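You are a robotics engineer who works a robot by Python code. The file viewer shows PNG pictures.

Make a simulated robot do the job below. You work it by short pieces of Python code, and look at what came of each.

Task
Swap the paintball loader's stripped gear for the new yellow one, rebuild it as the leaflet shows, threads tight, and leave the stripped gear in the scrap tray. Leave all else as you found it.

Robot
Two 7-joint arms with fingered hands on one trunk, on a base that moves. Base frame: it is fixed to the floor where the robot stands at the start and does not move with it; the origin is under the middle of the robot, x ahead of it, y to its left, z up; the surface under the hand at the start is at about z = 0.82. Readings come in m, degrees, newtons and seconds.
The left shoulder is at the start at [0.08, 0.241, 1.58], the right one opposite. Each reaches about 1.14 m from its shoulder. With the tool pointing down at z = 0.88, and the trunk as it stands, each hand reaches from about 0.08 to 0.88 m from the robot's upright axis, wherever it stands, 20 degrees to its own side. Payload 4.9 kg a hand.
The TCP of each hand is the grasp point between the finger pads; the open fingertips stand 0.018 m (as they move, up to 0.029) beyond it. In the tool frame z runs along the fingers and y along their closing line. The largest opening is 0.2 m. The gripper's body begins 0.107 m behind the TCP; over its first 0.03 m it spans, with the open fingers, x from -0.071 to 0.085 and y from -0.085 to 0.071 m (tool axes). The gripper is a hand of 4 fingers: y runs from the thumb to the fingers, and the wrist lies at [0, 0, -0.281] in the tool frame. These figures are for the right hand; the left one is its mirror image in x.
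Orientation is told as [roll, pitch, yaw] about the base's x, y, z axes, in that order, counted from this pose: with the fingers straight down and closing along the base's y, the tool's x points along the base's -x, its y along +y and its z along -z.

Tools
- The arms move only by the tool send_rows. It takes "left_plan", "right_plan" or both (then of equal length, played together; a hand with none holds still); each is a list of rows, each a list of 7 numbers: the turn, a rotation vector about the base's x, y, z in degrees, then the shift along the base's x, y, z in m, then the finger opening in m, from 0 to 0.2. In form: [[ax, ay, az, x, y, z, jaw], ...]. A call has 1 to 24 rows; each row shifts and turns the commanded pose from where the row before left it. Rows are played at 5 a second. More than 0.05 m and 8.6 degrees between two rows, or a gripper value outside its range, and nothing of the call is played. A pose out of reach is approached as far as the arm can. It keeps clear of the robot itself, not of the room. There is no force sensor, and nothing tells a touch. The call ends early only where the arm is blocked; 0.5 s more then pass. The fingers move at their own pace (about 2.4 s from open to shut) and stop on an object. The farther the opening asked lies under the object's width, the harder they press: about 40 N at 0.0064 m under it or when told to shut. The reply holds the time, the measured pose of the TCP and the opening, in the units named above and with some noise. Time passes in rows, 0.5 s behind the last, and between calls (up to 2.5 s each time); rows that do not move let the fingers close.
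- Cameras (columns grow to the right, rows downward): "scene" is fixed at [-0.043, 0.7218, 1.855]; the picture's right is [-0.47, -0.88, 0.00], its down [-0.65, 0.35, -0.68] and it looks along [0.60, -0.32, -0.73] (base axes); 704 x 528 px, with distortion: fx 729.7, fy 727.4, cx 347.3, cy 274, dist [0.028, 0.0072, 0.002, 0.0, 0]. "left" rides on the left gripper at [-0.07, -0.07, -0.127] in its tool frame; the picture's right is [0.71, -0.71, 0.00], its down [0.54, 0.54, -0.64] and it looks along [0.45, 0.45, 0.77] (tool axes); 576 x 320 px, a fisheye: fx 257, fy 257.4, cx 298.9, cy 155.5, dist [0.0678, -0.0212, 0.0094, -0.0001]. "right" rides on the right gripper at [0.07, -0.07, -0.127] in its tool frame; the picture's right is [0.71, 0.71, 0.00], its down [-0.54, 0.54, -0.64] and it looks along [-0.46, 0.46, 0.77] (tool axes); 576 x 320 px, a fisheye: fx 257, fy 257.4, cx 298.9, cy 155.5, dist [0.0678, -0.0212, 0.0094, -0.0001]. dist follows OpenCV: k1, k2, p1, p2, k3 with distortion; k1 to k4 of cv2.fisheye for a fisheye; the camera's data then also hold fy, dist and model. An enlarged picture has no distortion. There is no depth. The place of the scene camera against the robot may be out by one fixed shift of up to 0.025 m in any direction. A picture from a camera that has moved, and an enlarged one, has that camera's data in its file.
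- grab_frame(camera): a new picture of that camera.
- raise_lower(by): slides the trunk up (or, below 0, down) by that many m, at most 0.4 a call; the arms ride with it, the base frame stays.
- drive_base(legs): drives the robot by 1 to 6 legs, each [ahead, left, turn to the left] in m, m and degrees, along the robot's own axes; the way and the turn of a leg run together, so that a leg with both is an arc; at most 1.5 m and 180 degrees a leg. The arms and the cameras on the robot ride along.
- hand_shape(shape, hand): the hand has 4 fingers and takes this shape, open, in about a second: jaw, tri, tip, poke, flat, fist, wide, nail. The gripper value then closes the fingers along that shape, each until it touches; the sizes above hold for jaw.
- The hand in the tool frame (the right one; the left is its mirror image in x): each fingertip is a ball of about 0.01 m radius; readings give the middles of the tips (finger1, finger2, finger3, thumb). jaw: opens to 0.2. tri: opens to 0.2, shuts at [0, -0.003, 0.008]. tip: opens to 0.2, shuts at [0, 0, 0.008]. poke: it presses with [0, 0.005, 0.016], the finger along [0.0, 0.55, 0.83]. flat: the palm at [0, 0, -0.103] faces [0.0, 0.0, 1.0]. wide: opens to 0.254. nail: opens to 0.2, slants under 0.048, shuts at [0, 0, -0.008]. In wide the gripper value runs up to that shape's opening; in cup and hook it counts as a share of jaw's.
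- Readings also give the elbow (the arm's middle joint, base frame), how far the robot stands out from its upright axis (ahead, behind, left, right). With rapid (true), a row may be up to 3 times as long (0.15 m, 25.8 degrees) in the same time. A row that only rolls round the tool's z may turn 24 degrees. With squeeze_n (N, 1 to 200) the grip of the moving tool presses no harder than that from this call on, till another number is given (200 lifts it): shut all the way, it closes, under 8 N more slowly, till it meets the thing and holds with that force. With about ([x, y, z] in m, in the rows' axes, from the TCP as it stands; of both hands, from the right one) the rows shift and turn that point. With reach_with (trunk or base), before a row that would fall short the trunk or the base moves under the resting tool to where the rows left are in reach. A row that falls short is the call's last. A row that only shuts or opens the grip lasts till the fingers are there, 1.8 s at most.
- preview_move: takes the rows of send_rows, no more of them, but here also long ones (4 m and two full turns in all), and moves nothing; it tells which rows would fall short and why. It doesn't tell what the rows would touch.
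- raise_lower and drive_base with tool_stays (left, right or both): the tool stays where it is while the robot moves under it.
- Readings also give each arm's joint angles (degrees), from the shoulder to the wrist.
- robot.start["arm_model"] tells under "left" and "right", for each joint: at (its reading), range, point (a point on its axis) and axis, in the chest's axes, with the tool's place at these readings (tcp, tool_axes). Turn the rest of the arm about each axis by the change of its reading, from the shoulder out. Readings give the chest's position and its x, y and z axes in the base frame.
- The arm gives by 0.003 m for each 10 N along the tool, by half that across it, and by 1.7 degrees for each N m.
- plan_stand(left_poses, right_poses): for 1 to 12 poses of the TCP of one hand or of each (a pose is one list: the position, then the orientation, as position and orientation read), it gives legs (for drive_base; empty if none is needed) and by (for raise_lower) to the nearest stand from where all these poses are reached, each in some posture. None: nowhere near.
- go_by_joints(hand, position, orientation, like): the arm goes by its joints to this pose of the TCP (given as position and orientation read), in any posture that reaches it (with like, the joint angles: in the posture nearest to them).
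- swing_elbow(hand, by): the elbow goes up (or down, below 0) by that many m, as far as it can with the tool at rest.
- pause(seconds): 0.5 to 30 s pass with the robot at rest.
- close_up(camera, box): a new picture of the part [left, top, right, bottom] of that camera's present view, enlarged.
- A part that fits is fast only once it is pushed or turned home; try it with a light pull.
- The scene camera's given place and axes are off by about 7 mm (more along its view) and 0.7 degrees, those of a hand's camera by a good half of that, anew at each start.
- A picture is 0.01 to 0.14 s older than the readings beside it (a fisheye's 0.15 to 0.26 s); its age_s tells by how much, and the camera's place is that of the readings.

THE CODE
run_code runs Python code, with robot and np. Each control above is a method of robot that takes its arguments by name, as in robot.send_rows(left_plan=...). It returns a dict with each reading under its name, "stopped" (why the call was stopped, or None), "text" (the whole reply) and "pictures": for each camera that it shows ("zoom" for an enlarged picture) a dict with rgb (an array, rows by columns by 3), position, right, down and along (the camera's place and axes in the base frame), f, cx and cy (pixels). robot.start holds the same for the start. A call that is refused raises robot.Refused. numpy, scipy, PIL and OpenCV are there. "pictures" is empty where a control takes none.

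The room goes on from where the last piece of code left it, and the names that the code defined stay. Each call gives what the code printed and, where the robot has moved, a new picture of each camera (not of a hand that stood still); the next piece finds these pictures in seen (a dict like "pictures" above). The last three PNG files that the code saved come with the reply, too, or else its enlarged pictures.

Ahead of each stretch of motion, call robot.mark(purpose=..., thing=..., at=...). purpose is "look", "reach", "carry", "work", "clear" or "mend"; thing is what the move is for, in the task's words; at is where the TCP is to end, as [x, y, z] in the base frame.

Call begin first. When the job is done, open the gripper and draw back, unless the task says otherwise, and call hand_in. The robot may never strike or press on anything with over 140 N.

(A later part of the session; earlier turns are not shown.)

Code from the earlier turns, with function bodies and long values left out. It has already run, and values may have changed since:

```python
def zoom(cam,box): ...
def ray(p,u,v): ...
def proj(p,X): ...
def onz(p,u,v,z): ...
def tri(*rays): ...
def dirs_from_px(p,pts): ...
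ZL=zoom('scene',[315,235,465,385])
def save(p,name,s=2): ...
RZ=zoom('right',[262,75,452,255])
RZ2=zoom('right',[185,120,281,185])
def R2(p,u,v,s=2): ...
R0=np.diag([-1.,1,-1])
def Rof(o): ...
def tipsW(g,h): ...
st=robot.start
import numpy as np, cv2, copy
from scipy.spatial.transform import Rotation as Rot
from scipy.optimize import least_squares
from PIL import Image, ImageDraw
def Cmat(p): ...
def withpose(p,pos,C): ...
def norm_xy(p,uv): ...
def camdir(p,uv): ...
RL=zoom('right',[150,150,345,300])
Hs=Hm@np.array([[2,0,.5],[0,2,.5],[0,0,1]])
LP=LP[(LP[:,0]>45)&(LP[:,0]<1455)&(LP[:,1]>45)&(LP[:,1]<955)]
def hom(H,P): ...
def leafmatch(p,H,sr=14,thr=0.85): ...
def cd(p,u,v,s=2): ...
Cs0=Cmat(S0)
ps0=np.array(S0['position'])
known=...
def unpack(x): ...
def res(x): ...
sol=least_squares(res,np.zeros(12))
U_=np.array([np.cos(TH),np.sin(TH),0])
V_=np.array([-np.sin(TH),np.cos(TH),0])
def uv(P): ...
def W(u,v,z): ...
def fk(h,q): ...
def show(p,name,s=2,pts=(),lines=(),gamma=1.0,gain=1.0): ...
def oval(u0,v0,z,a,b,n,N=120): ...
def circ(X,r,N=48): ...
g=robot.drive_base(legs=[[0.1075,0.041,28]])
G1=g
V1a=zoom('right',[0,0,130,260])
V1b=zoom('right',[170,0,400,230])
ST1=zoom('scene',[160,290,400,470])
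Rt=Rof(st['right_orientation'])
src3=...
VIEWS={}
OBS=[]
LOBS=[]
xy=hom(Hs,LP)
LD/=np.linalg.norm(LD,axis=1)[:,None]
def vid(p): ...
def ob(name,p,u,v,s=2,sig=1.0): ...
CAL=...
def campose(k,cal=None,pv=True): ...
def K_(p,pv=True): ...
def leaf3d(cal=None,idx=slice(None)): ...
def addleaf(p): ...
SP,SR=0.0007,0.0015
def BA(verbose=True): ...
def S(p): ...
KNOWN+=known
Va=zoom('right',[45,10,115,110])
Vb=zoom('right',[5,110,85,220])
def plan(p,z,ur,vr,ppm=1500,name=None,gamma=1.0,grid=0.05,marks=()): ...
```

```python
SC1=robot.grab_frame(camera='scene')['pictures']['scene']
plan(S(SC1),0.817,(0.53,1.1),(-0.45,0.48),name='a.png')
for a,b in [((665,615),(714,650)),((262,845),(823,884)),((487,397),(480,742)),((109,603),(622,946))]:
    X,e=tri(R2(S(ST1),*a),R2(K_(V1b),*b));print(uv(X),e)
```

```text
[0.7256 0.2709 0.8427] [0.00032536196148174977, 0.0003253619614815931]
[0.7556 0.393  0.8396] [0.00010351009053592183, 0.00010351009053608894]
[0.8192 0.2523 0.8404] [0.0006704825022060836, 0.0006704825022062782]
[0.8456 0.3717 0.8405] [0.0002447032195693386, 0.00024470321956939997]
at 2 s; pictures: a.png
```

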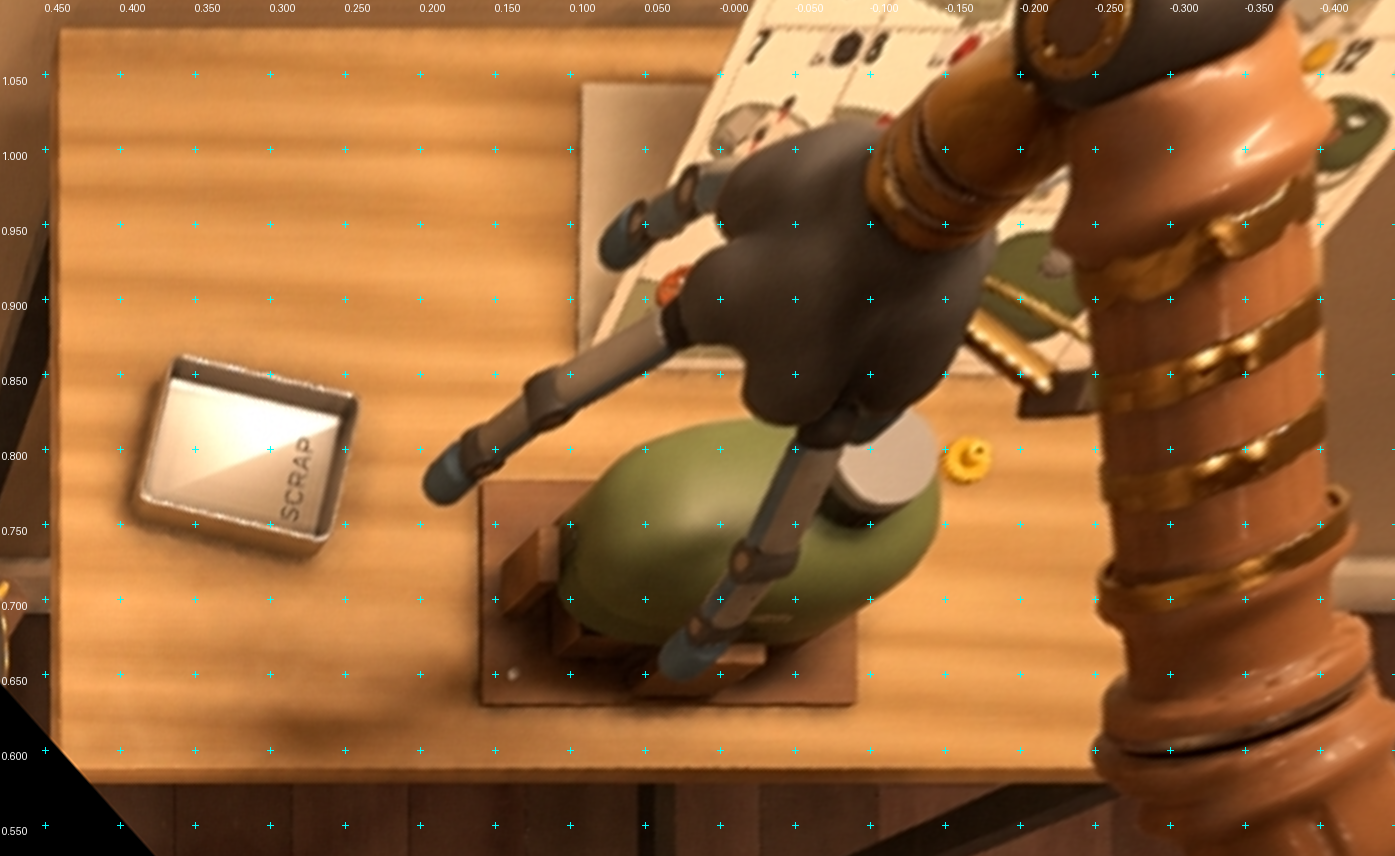

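```python
src4=r'''
c40,s40=np.cos(np.radians(40)),np.sin(np.radians(40));q2=np.sqrt(.5)
MC=np.array([[q2,q2,0],[-c40*q2,c40*q2,-s40],[-s40*q2,s40*q2,c40]]).T
MP=np.array([.07,-.07,-.127])
def toolpose(p):
    R=Cmat(p)@MC.T;return np.array(p['position'])-R@MP,R
def eul(R): return Rot.from_matrix(R@R0.T).as_euler('xyz',degrees=True)
def Rz(yaw): return Rot.from_euler('z',yaw,degrees=True).as_matrix()
LOG=[]
def report(g,full=False):
    s='t %.1f stop %s | cmd %s yaw %.1f | read-cmd %s ori %s open %.4f'%(g['time_s'],g['stopped'],CMD['p'],CMD['yaw'],np.round((np.array(g['right_position'])-CMD['p'])*1000,1),g['right_orientation'],g['right_opening'])
    if 'right' in g.get('pictures',{}):
        t,R=toolpose(g['pictures']['right']);s+=' | cam-cmd %s %s'%(np.round((t-CMD['p'])*1000,1),np.round(eul(R),2))
    print(s);print('   q',g['right_joint angles'],'tips',g['right_fingertips'])
    if full or g['stopped']: print(g['text'])
def rows_to(states):
    rows=[];p,y,tl=CMD['p'],CMD['yaw'],CMD['tilt']
    for (P,Y,J,T) in states:
        Ra=Rot.from_rotvec(np.radians(tl)).as_matrix()@Rz(y);Rb=Rot.from_rotvec(np.radians(T)).as_matrix()@Rz(Y)
        rv=np.degrees(Rot.from_matrix(Rb@Ra.T).as_rotvec())
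        rows.append([float(v) for v in np.r_[rv,np.array(P)-p,J]]);p,y,tl=np.array(P),Y,T
    return rows
def play(states,quiet=False,**kw):
    g=None
    for i in range(0,len(states),24):
        ch=states[i:i+24];g=robot.send_rows(right_plan=rows_to(ch),**kw)
        CMD.update(p=np.array(ch[-1][0]),yaw=ch[-1][1],jaw=ch[-1][2],tilt=np.array(ch[-1][3]));LOG.append((dict(CMD),g))
        if g['stopped']: report(g);raise RuntimeError('stopped: '+str(g['stopped']))
    if not quiet: report(g)
    return g
def path(wps,v=0.035,w=8.0,blend=0.03,jaw=None,jaw_from=0.0,slow_end=None,slow_start=None,nmin=1):
    # wps: list of (pos,yaw[,tilt]); corners are rounded; speed eases in and out
    A=[np.r_[CMD['p'],CMD['yaw'],CMD['tilt']]]+[np.r_[wp[0],wp[1],wp[2] if len(wp)>2 else CMD['tilt']*1.0] for wp in wps]
    D=[A[0]]
    for i in range(1,len(A)-1):
        la=max(np.linalg.norm((A[i]-A[i-1])[:3]),1e-6);lb=max(np.linalg.norm((A[i+1]-A[i])[:3]),1e-6)
        a=A[i]+(A[i-1]-A[i])*min(blend/la,.45);b=A[i]+(A[i+1]-A[i])*min(blend/lb,.45)
        D+=[(1-t)**2*a+2*t*(1-t)*A[i]+t*t*b for t in np.linspace(0,1,12)]
    D.append(A[-1]);D=np.array(D)
    E=np.concatenate([np.linspace(D[i],D[i+1],40,endpoint=False) for i in range(len(D)-1)]+[D[-1:]])
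    dl=np.linalg.norm(np.diff(E[:,:3],axis=0),axis=1);da=np.linalg.norm(np.diff(E[:,3:],axis=0),axis=1)
    sl=np.cumsum(dl)-dl/2;L=dl.sum();vv=np.full(len(dl),v)
    ve=slow_end or v*.35;vs=slow_start or v*.4
    vv=np.minimum(vv,ve+0.45*(L-sl));vv=np.minimum(vv,vs+0.6*sl)
    T=np.r_[0,np.cumsum(np.maximum(dl/vv,da/w)+1e-9)];n=max(nmin,int(np.ceil(T[-1]-1e-4)))
    out=[]
    for k in range(1,n+1):
        x=np.array([np.interp(T[-1]*k/n,T,E[:,j]) for j in range(7)])
        J=CMD['jaw'] if (jaw is None or k/n<jaw_from) else jaw
        out.append((x[:3],x[3],J,x[4:]))
    return out
def go(wps,sq=None,quiet=False,**kw):
    return play(path(wps,**kw),quiet=quiet,**({'squeeze_n':sq} if sq else {}))
def grip(j,sq=None,n=1):
    return play([(CMD['p'],CMD['yaw'],j,CMD['tilt'])]*n,**({'squeeze_n':sq} if sq else {}))
def up(dz): return CMD['p']+np.array([0,0,dz])
'''
exec(src4)
print(toolpose(RZ)[0],eul(toolpose(RZ)[1]));print(toolpose(V1b)[0],eul(toolpose(V1b)[1]))
t,R=toolpose(V1b)
CMD=dict(p=(t+np.array(G1['right_position']))/2,yaw=27.6,jaw=0.2,tilt=np.zeros(3))
LC=W(0.701,0.038,0)
tgt=LC+[0,0,0.985]
st_=path([(W(0.70,0.075,1.025),-12),(tgt,-25.3)])
print(len(st_),robot.preview_move(right_plan=rows_to(st_))['text'])
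robot.mark(purpose='reach',thing='paintball loader cover',at=list(LC+[0,0,0.915]))
g=play(st_)
```

```text
[0.5863 0.0693 1.0373] [-0.0434 -0.0117 -0.0067]
[0.5785 0.395  1.0364] [-0.0811  0.1125 27.7773]
8 every row is in reach
right fingertips at the last pose, as now bent (base frame): [[0.548, 0.319, 0.977], [0.693, 0.371, 0.977], [0.745, 0.226, 0.977], [0.6, 0.173, 0.977]]
t 4.7 stop None | cmd [0.6472 0.2721 0.985 ] yaw -25.3 | read-cmd [-0.6 -0.2  0.3] ori [0.0, 0.1, -25.1] open 0.1999
   q [-53.4, 14.9, 42.2, 100.4, -10.7, -111.2, -28.9] tips [[0.1082, 0.0, 0.0087], [-0.0002, 0.1088, 0.0082], [-0.1097, 0.0002, 0.0079], [0.0004, -0.1101, 0.0082]]
at 5 s; pictures: scene, right
```

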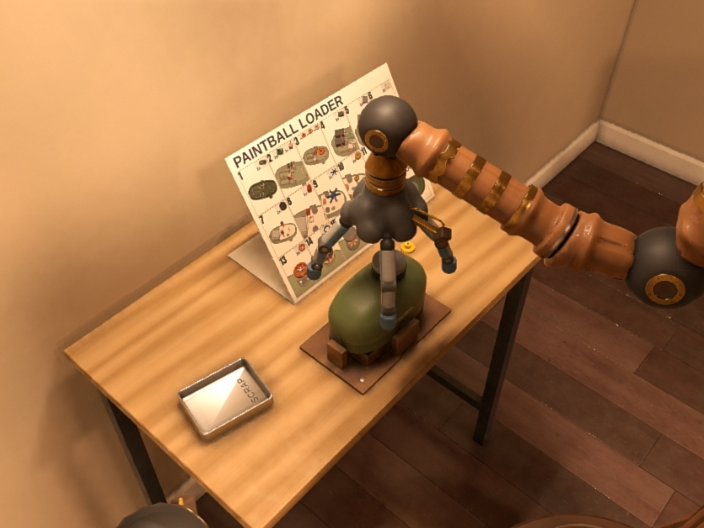

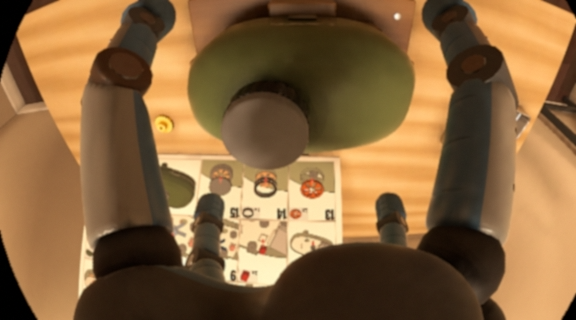

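```python
def report(g,full=False):
    p=robot.grab_frame(camera='right')['pictures']['right'];t,R=toolpose(p)
    print('t %.1f stop %s | cmd %s yaw %.1f | read-cmd %s ori %s open %.4f | cam-cmd %s %s'%(g['time_s'],g['stopped'],CMD['p'],CMD['yaw'],np.round((np.array(g['right_position'])-CMD['p'])*1000,1),g['right_orientation'],g['right_opening'],np.round((t-CMD['p'])*1000,1),np.round(eul(R),2)))
    print('   q',g['right_joint angles'],'tips',g['right_fingertips'])
    if full or g['stopped']: print(g['text'])
report(g)
V2a=zoom('right',[190,150,345,290]);print(addleaf(V2a))
V2b=zoom('right',[175,0,425,180]);save(V2b,'a.png')
V2c=zoom('right',[130,90,200,160]);save(V2c,'b.png',1)
V2d=zoom('right',[365,0,425,50]);save(V2d,'c.png',1)
```

```text
t 4.7 stop None | cmd [0.6472 0.2721 0.985 ] yaw -25.3 | read-cmd [-0.6 -0.2  0.3] ori [0.0, 0.1, -25.1] open 0.1999 | cam-cmd [ 0.3 -0.1  1.8] [ -0.14  -0.08 -25.14]
   q [-53.4, 14.9, 42.2, 100.4, -10.7, -111.2, -28.9] tips [[0.1082, 0.0, 0.0087], [-0.0002, 0.1088, 0.0082], [-0.1097, 0.0002, 0.0079], [0.0004, -0.1101, 0.0082]]
29
at 5 s; pictures: a.png, b.png, c.png
```

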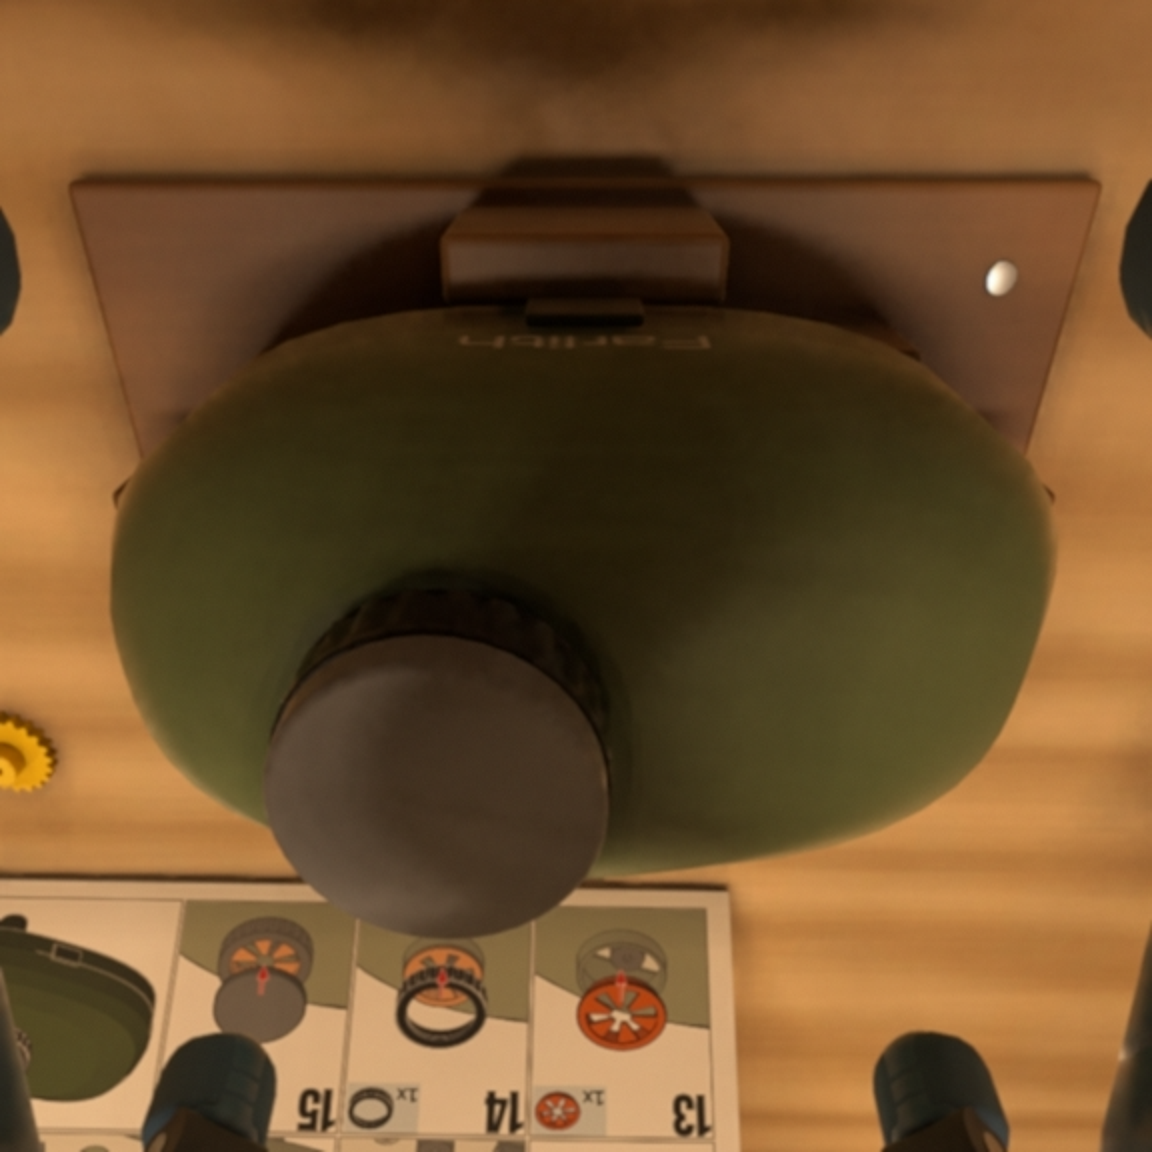

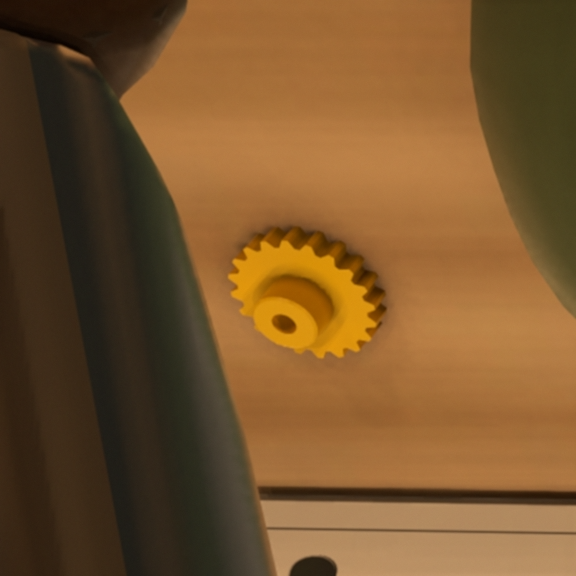

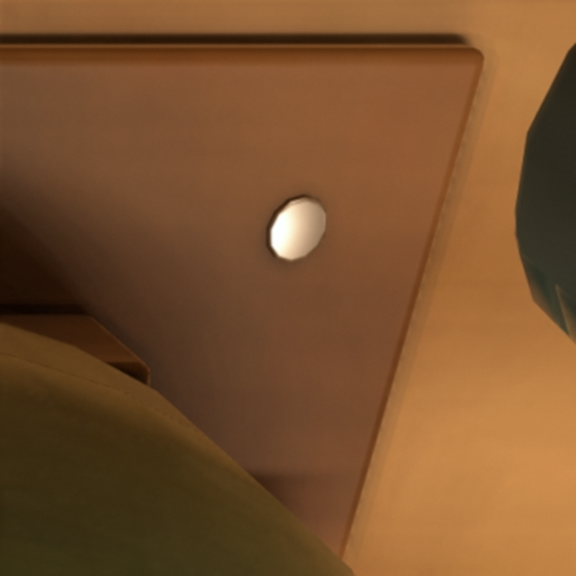

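```python
ob('gear',V2c,283.5,323,1);ob('screw_nl',V2d,298,228,1,sig=2);ob('c_nl',V2b,1097,184,sig=2);ob('c_nr',V2b,73,186,sig=2);ob('F',V2b,708,335,sig=2)
BA()
q=K_(V2b)
for a in [(529,321),(641,322)]: print('tab',uv(onz(q,a[0]/2,a[1]/2,0.893)))
for a in [(114,496),(1054,497)]: print('endtab',uv(onz(q,a[0]/2,a[1]/2,0.893)))
L=[oval(.701,.038,z,.100,.055,2.5) for z in (.887,.917)]+[circ(W(.701,.013,.976),.028)]
show(q,'a.png',lines=L,gamma=.6);show(S(ZL),'b.png',lines=L,gamma=.6)
```

```text
rms 0.5252603560843088 scene [-0.009  -0.0107 -0.0082 -0.0014 -0.0028 -0.0024] mount [-0.      0.0016  0.0022 -0.0009 -0.0033  0.0001] +- [0.0011 0.0014 0.0016 0.0021 0.0023 0.0023]
  view [ 0.516 -0.001  1.164] [-0.5 -0.   0. ] [ 0.05  0.02 -0.01]
  view [0.549 0.301 1.164] [0.1 0.4 0.5] [-0.01 -0.01 -0.03]
  view [0.554 0.239 1.114] [ 0.3 -0.3 -0.5] [-0.05 -0.    0.03]
   F [0.5867 0.2769 0.9002] uv [0.6457 0.0629] sd mm [1.1 1.  2. ] [0.5, 1.2, 0.6]
   c_fl [0.6752 0.4142 0.8238] uv [0.7753 0.1623] sd mm [1.5 1.3 2.5] [0.1, 0.1]
   c_nl [0.5365 0.3644 0.8232] uv [0.628  0.1622] sd mm [1.1 1.1 2.2] [0.4, 0.3, 0.4, 0.3]
   c_nr [0.6198 0.1329 0.824 ] uv [ 0.6283 -0.0838] sd mm [1.2 1.2 2.2] [1.0, 2.2, 1.3]
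   gear [0.798  0.1166 0.8331] uv [ 0.7906 -0.1592] sd mm [1.5 1.3 2.2] [0.5, 0.4, 0.1]
   screw_nl [0.5608 0.3532 0.8271] uv [0.647  0.1435] sd mm [1.1 1.  2.1] [0.4, 0.3, 0.8, 0.3]
   trayP [0.6609 0.5389 0.8182] uv [0.8039 0.2846] sd mm [1.9 1.6 2.9] [0.8, 1.1]
tab [0.6449 0.0283 0.893 ]
tab [0.645  0.0503 0.893 ]
endtab [ 0.679  -0.0638  0.893 ]
endtab [0.6785 0.1422 0.893 ]
at 5 s; pictures: a.png, b.png
```

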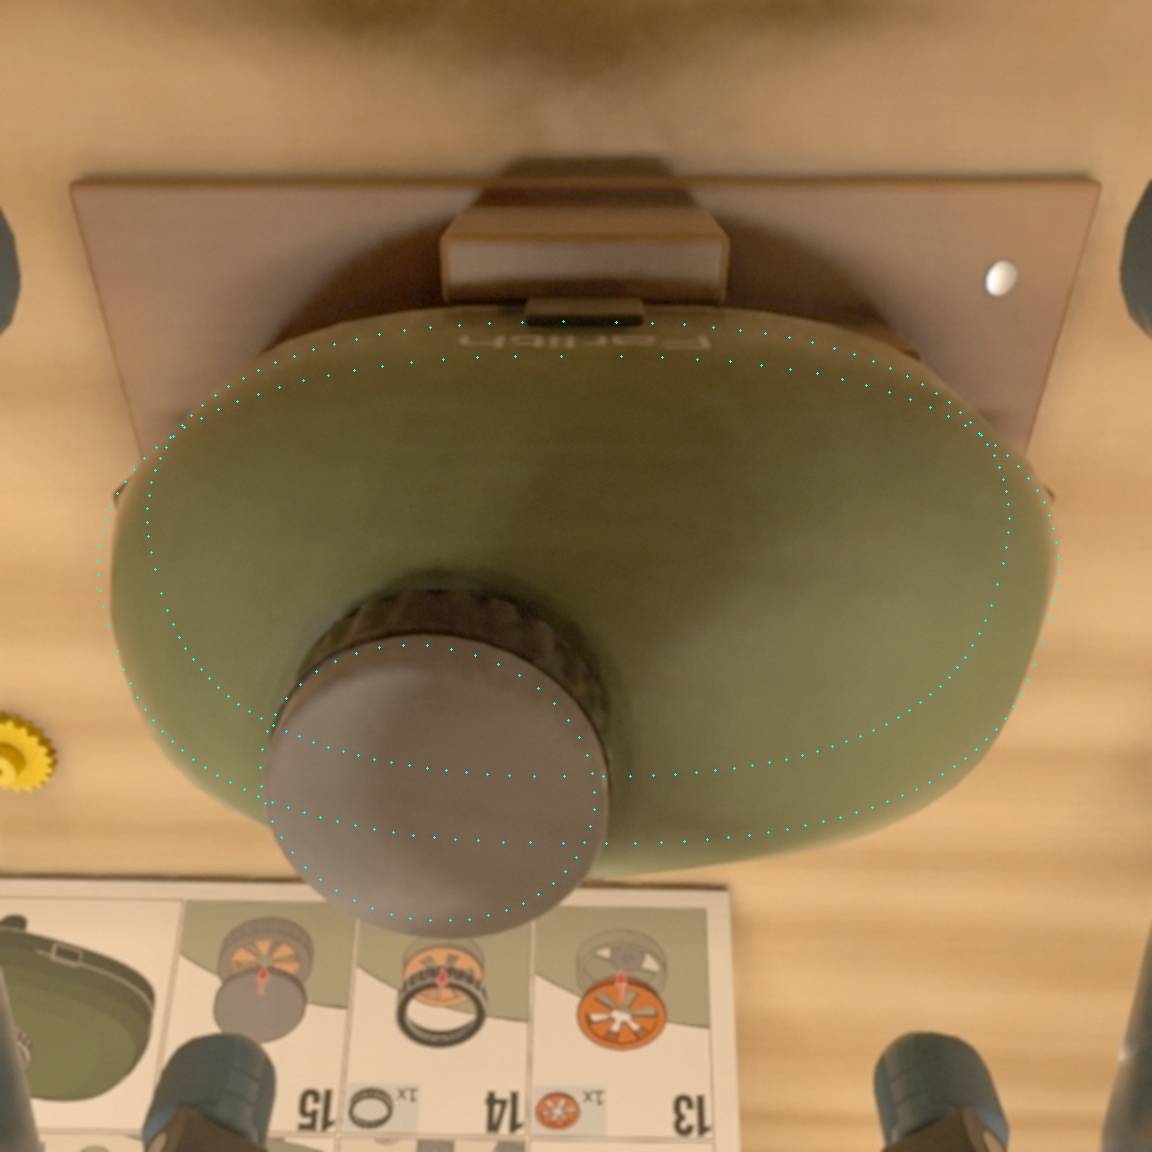

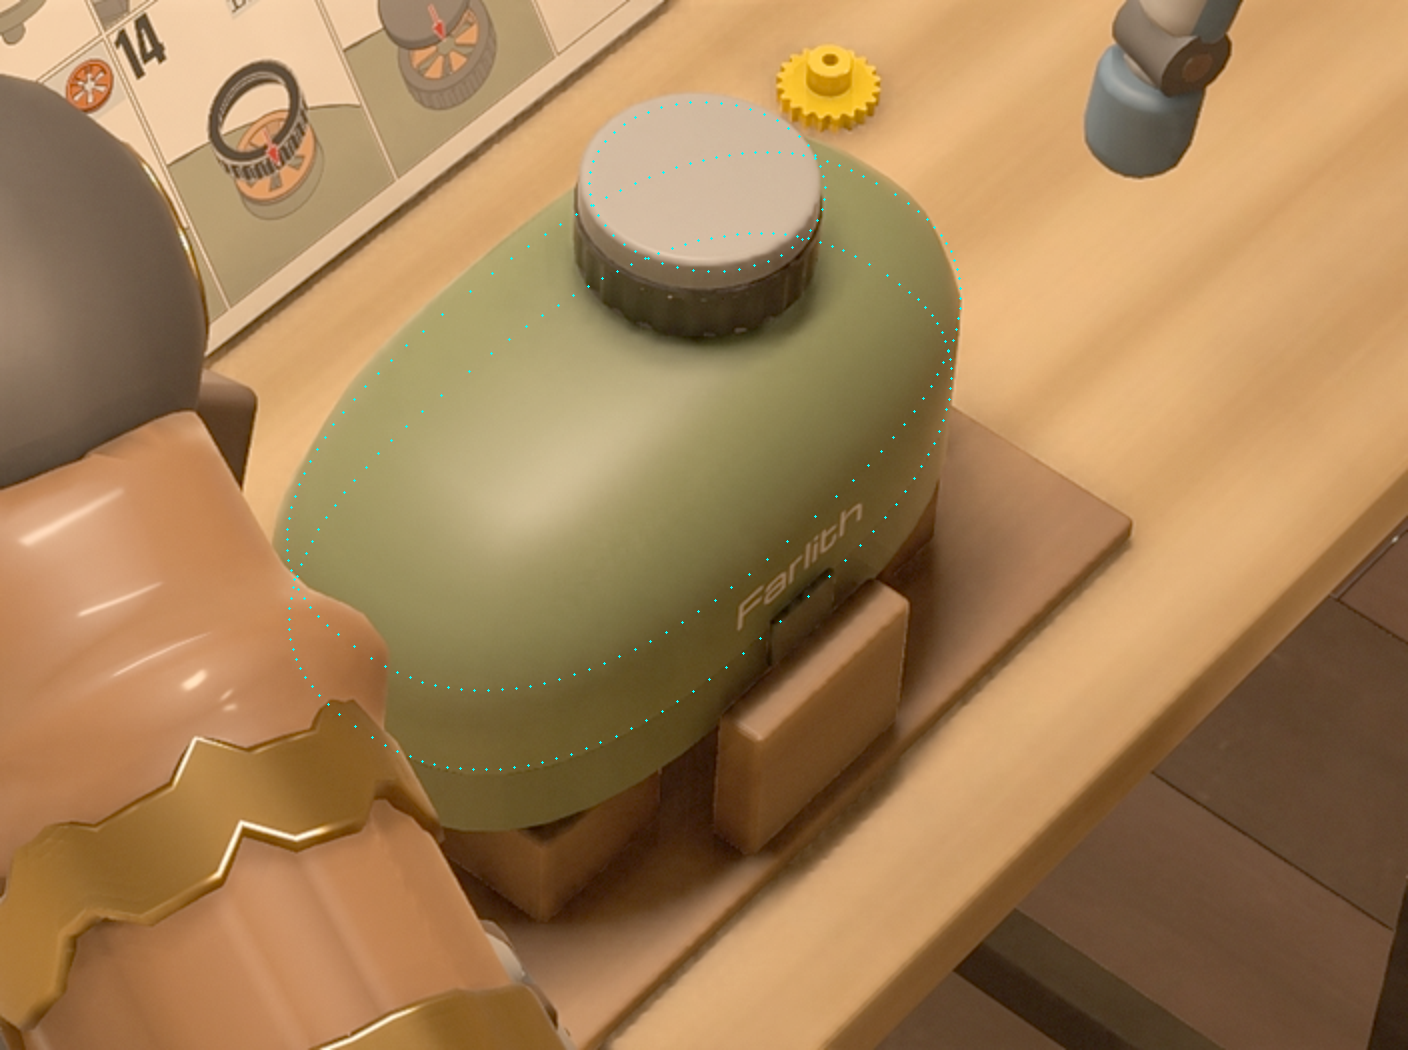

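```python
LC=W(0.7018,0.0392,0)
g=go([(LC+[0,0,0.915],-25.3)],jaw=0.175,slow_end=0.008)
g=grip(0.13,sq=25)
A=zoom('scene',[315,235,465,385]);save(A,'a.png')
```

```text
t 6.2 stop None | cmd [0.6475 0.2735 0.915 ] yaw -25.3 | read-cmd [-0.5 -0.2 -1.5] ori [-0.1, 0.1, -25.1] open 0.1688 | cam-cmd [0.4 0.3 1.1] [ -0.17   0.03 -25.03]
   q [-53.0, 12.8, 41.7, 92.6, -8.6, -102.1, -26.9] tips [[0.098, 0.0003, 0.0081], [-0.0008, 0.0981, 0.0076], [-0.0981, 0.0001, 0.0079], [-0.0006, -0.0965, 0.0089]]
t 7.5 stop None | cmd [0.6475 0.2735 0.915 ] yaw -25.3 | read-cmd [-0.2  0.4 -0.6] ori [-0.1, 0.1, -25.2] open 0.1410 | cam-cmd [1.4 1.3 0.2] [ -0.17  -0.01 -25.18]
   q [-53.0, 12.8, 41.7, 92.6, -8.7, -102.0, -26.9] tips [[0.0777, -0.0024, 0.0085], [-0.0009, 0.0808, 0.0077], [-0.0797, 0.0004, 0.0081], [-0.0004, -0.0802, 0.0084]]
at 8 s; pictures: scene, right, a.png
```

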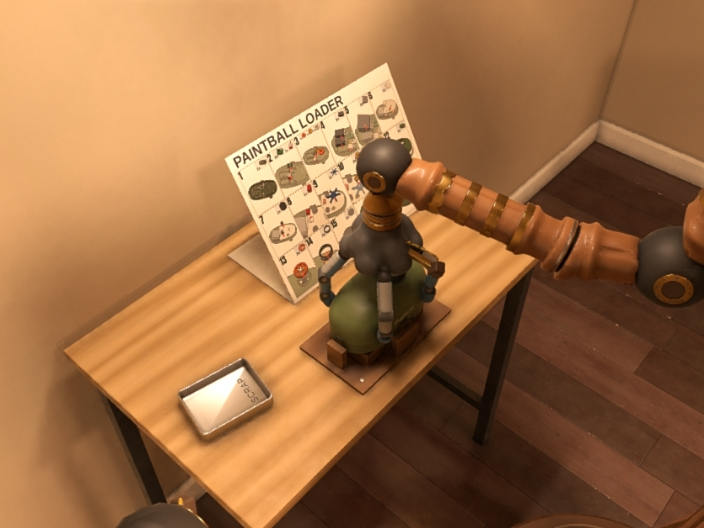

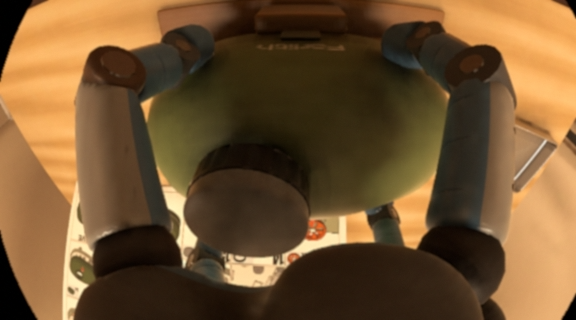

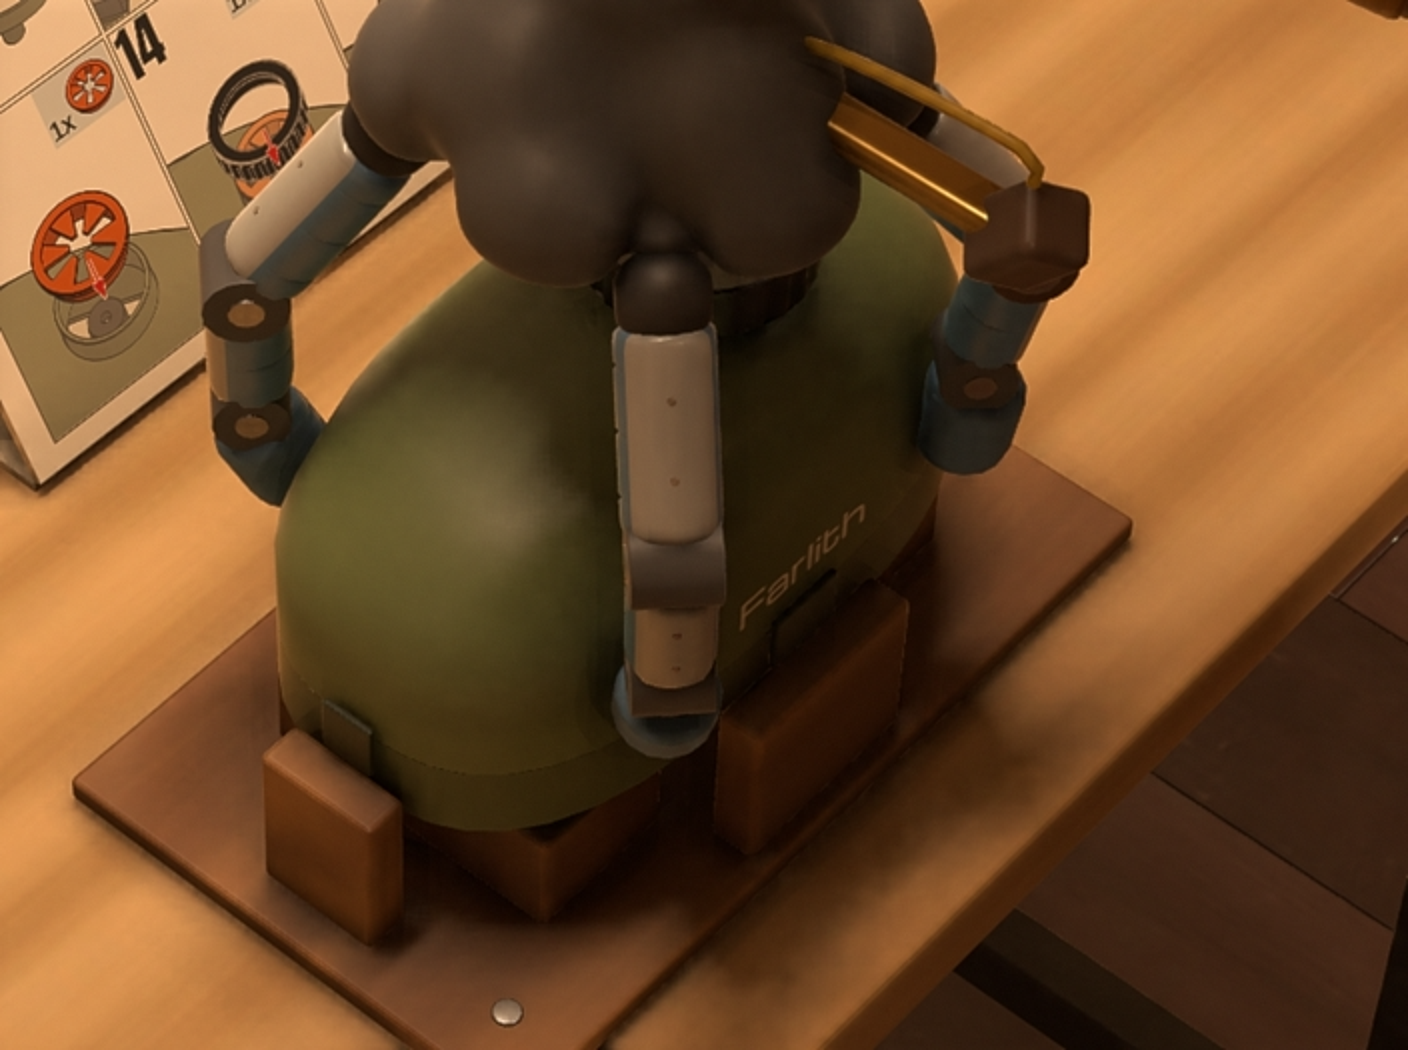

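```python
COVER_P=CMD['p'].copy()
CV0=zoom('right',[175,0,425,180])
robot.mark(purpose='work',thing='paintball loader cover',at=list(up(0.012)))
g=go([(up(0.012),-25.3)],v=0.003,slow_end=0.003,slow_start=0.002)
A=zoom('scene',[315,275,435,385]);save(A,'a.png')
```

```text
t 8.8 stop None | cmd [0.6475 0.2735 0.927 ] yaw -25.3 | read-cmd [-1.7 -0.1 -0.6] ori [0.0, 0.0, -25.1] open 0.1382 | cam-cmd [-0.3 -1.3 -0.7] [ -0.17  -0.09 -25.15]
   q [-53.0, 12.9, 41.4, 93.9, -8.8, -103.4, -27.0] tips [[0.0777, -0.0024, 0.0085], [-0.0009, 0.0808, 0.0077], [-0.0795, 0.0006, 0.0082], [-0.0004, -0.0802, 0.0084]]
at 9 s; pictures: scene, right, a.png
```

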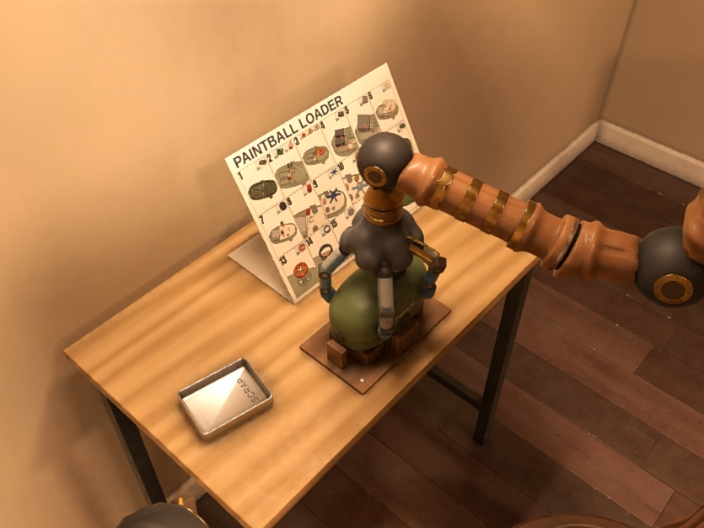

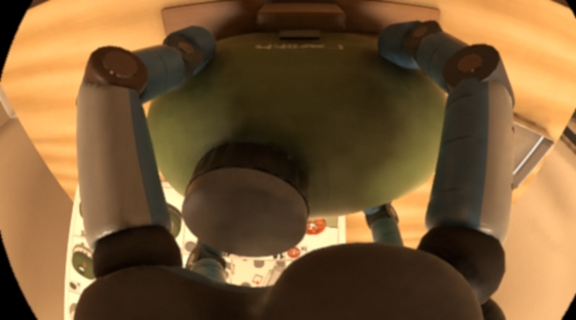

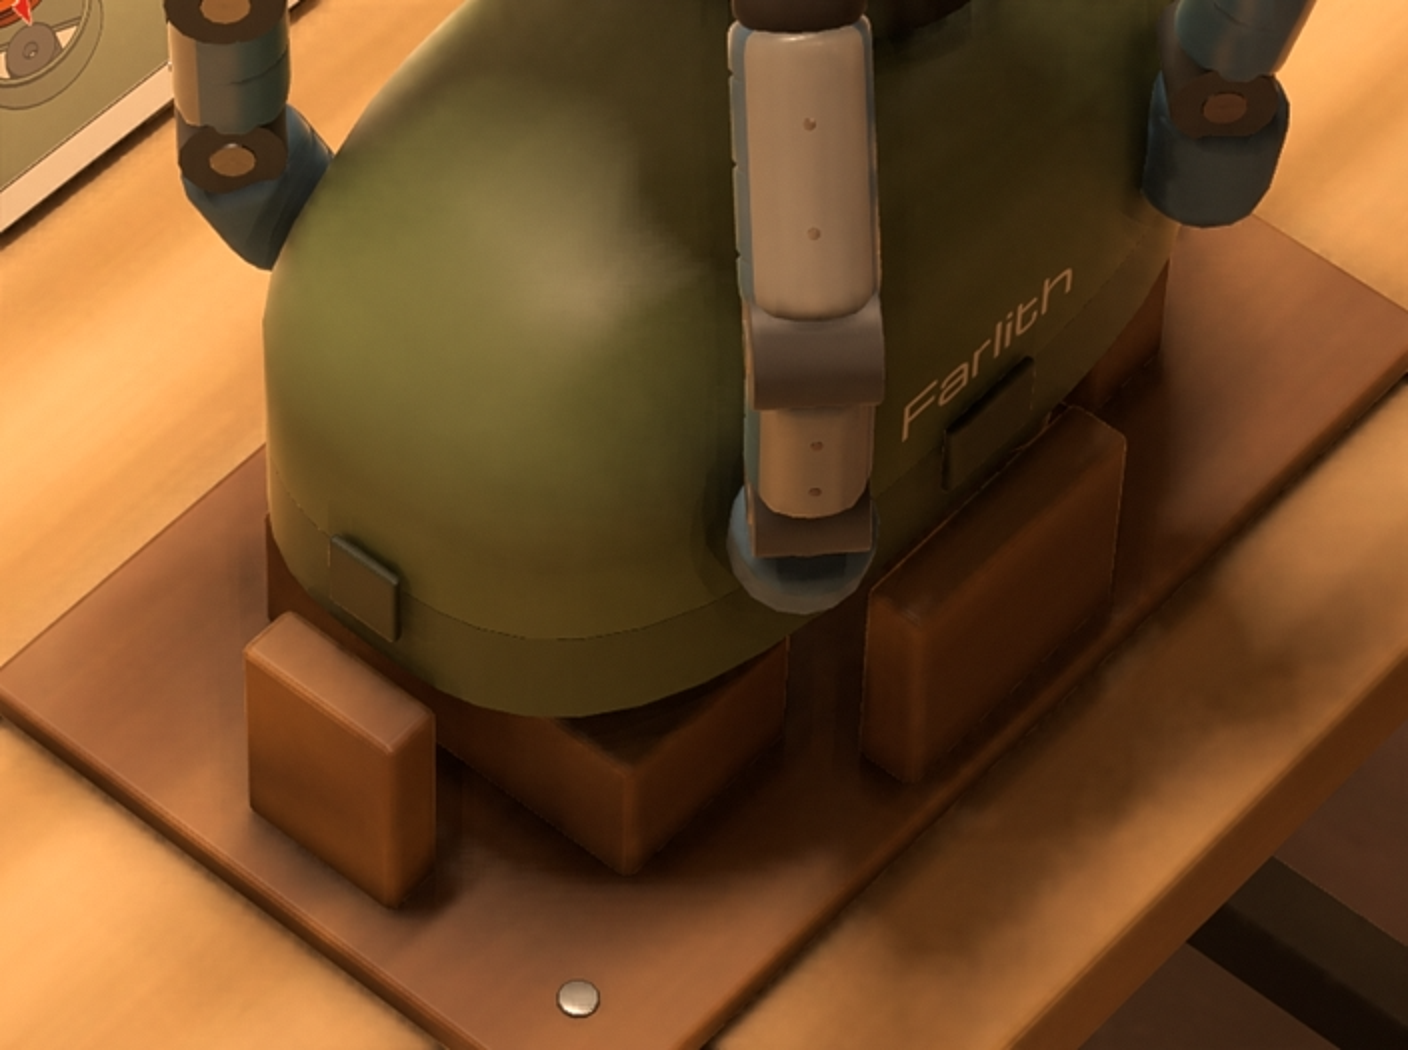

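```python
robot.mark(purpose='mend',thing='paintball loader back into its cradle',at=list(COVER_P))
g=go([(COVER_P,-25.3)],v=0.004,slow_end=0.002,slow_start=0.003)
CMDR=CMD
lp=robot.grab_frame(camera='left')['pictures']['left']
MCL=np.array([[q2,-q2,0],[c40*q2,c40*q2,-s40],[s40*q2,s40*q2,c40]]).T;MPL=np.array([-.07,-.07,-.127])
def toolposeL(p):
    R=Cmat(p)@MCL.T;return np.array(p['position'])-R@MPL,R
t,R=toolposeL(lp);print(t,eul(R),g['left_position'],g['left_orientation'])
CMDL=dict(p=(t+np.array(g['left_position'])+np.array(G1['left_position']))/3,yaw=27.75,jaw=0.2,tilt=np.zeros(3))
def withL(fn,*a,**k):
    global CMD
    CMD=CMDL
    try: return fn(*a,**k)
    finally: CMD=CMDR
def reportL(g):
    t,R=toolposeL(robot.grab_frame(camera='left')['pictures']['left'])
    Rc=Rot.from_rotvec(np.radians(CMDL['tilt'])).as_matrix()@Rz(CMDL['yaw'])@R0
    print('L t %.1f stop %s cmd uv %s | read-cmd(uv) %s cam-cmd %s rot err %s'%(g['time_s'],g['stopped'],uv(CMDL['p']),np.round(uv(np.array(g['left_position'])-CMDL['p'])*1000,1),np.round(uv(t-CMDL['p'])*1000,1),np.round(uv(np.degrees(Rot.from_matrix(R@Rc.T).as_rotvec())),2)))
    print('   q',g['left_joint angles'],'tips',g['left_fingertips'],'elbow',uv(g['left_elbow']))
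def playL(states,**kw):
    for i in range(0,len(states),24):
        ch=states[i:i+24];g=robot.send_rows(left_plan=withL(rows_to,ch),**kw)
        CMDL.update(p=np.array(ch[-1][0]),yaw=ch[-1][1],jaw=ch[-1][2],tilt=np.array(ch[-1][3]))
        if g['stopped']: print(g['text']);raise RuntimeError(g['stopped'])
    reportL(g);return g
def goL(wps,**kw): return playL(withL(path,wps,**kw))
TL=-55*U_
stL=withL(path,[(W(0.62,0.36,0.98),-110,TL*0.55),(W(0.702,0.205,0.905),-160.3,TL)],w=8.4,blend=0.08)
print(len(stL));print(robot.preview_move(left_plan=withL(rows_to,stL[:24]))['text'])
A=zoom('scene',[315,275,435,385]);save(A,'a.png')
```

```text
t 9.9 stop None | cmd [0.6475 0.2735 0.915 ] yaw -25.3 | read-cmd [-1.9  0.3  5.1] ori [-1.2, -1.3, -24.9] open 0.1378 | cam-cmd [0.4 1.  4.5] [ -1.2   -1.27 -24.89]
   q [-52.8, 13.3, 40.7, 92.3, -10.5, -102.8, -26.7] tips [[0.0785, -0.0007, 0.0089], [-0.0009, 0.0808, 0.0077], [-0.0795, 0.0006, 0.0082], [0.0005, -0.0783, 0.0078]]
[0.1915 0.7369 1.0435] [-0.089   0.1599 27.776 ] [0.1933, 0.7358, 1.0442] [-0.1, 0.1, 27.8]
25
left hand would fall short: row 20, 21, 22, 23, 24 (row 20: joint 1 at its end (1 is at the shoulder); short by 0.006 m and 2.0 degrees; another posture of the arm reaches the last pose; with reach_with the robot looks for a place from which the rows are in reach)
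left fingertips at the last pose, as now bent (base frame): [[0.481, 0.39, 0.913], [0.612, 0.372, 0.995], [0.685, 0.473, 0.901], [0.554, 0.491, 0.82]]
at 10 s; pictures: scene, right, a.png
```

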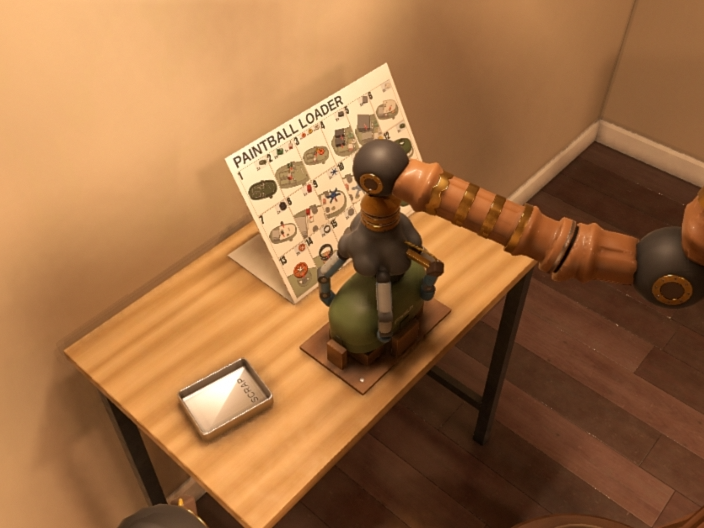

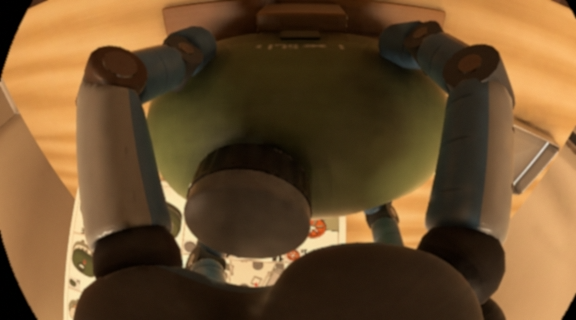

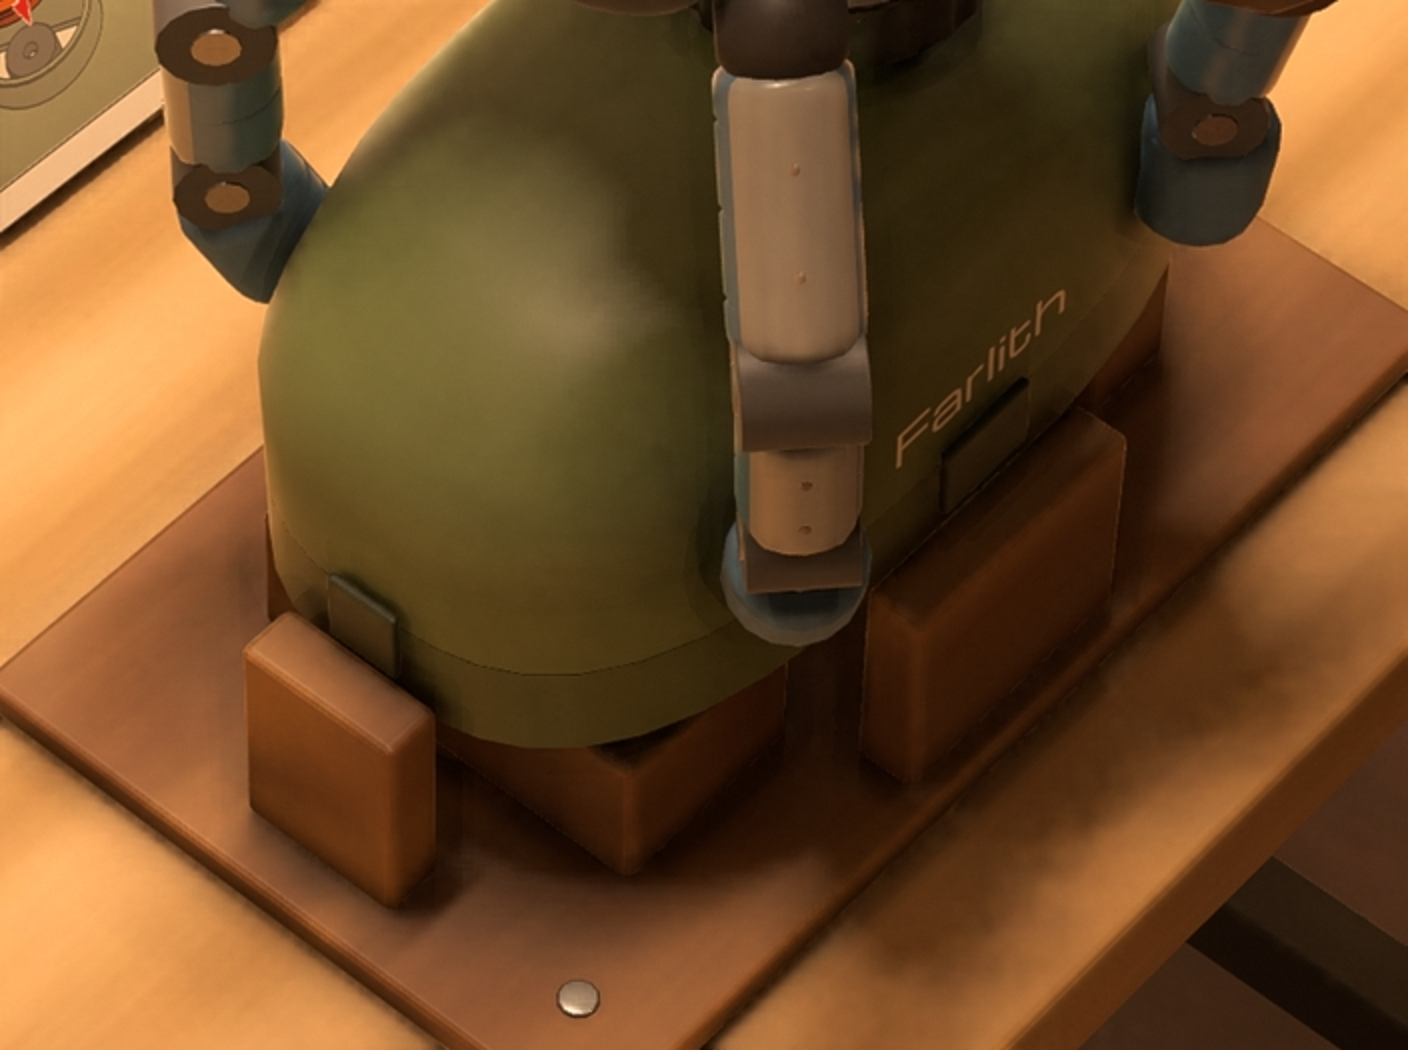

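```python
A=zoom('scene',[315,235,465,385]);CV1=zoom('right',[175,0,425,180])
def side(ims,name,s=1.5,gamma=.6):
    a=np.concatenate(ims,1);a=((a/255.)**gamma*255).astype(np.uint8);im=Image.fromarray(a);im.resize((int(im.width*s),int(im.height*s)),Image.BICUBIC).save(name)
side([CV0['rgb'][:260],CV1['rgb'][:260]],'a.png')
side([ZL['rgb'][200:500,100:600],A['rgb'][200:500,100:600]],'b.png')
B=zoom('right',[240,0,360,60]);show(B,'c.png',gamma=.5)
```

```text
at 10 s; pictures: a.png, b.png, c.png
```

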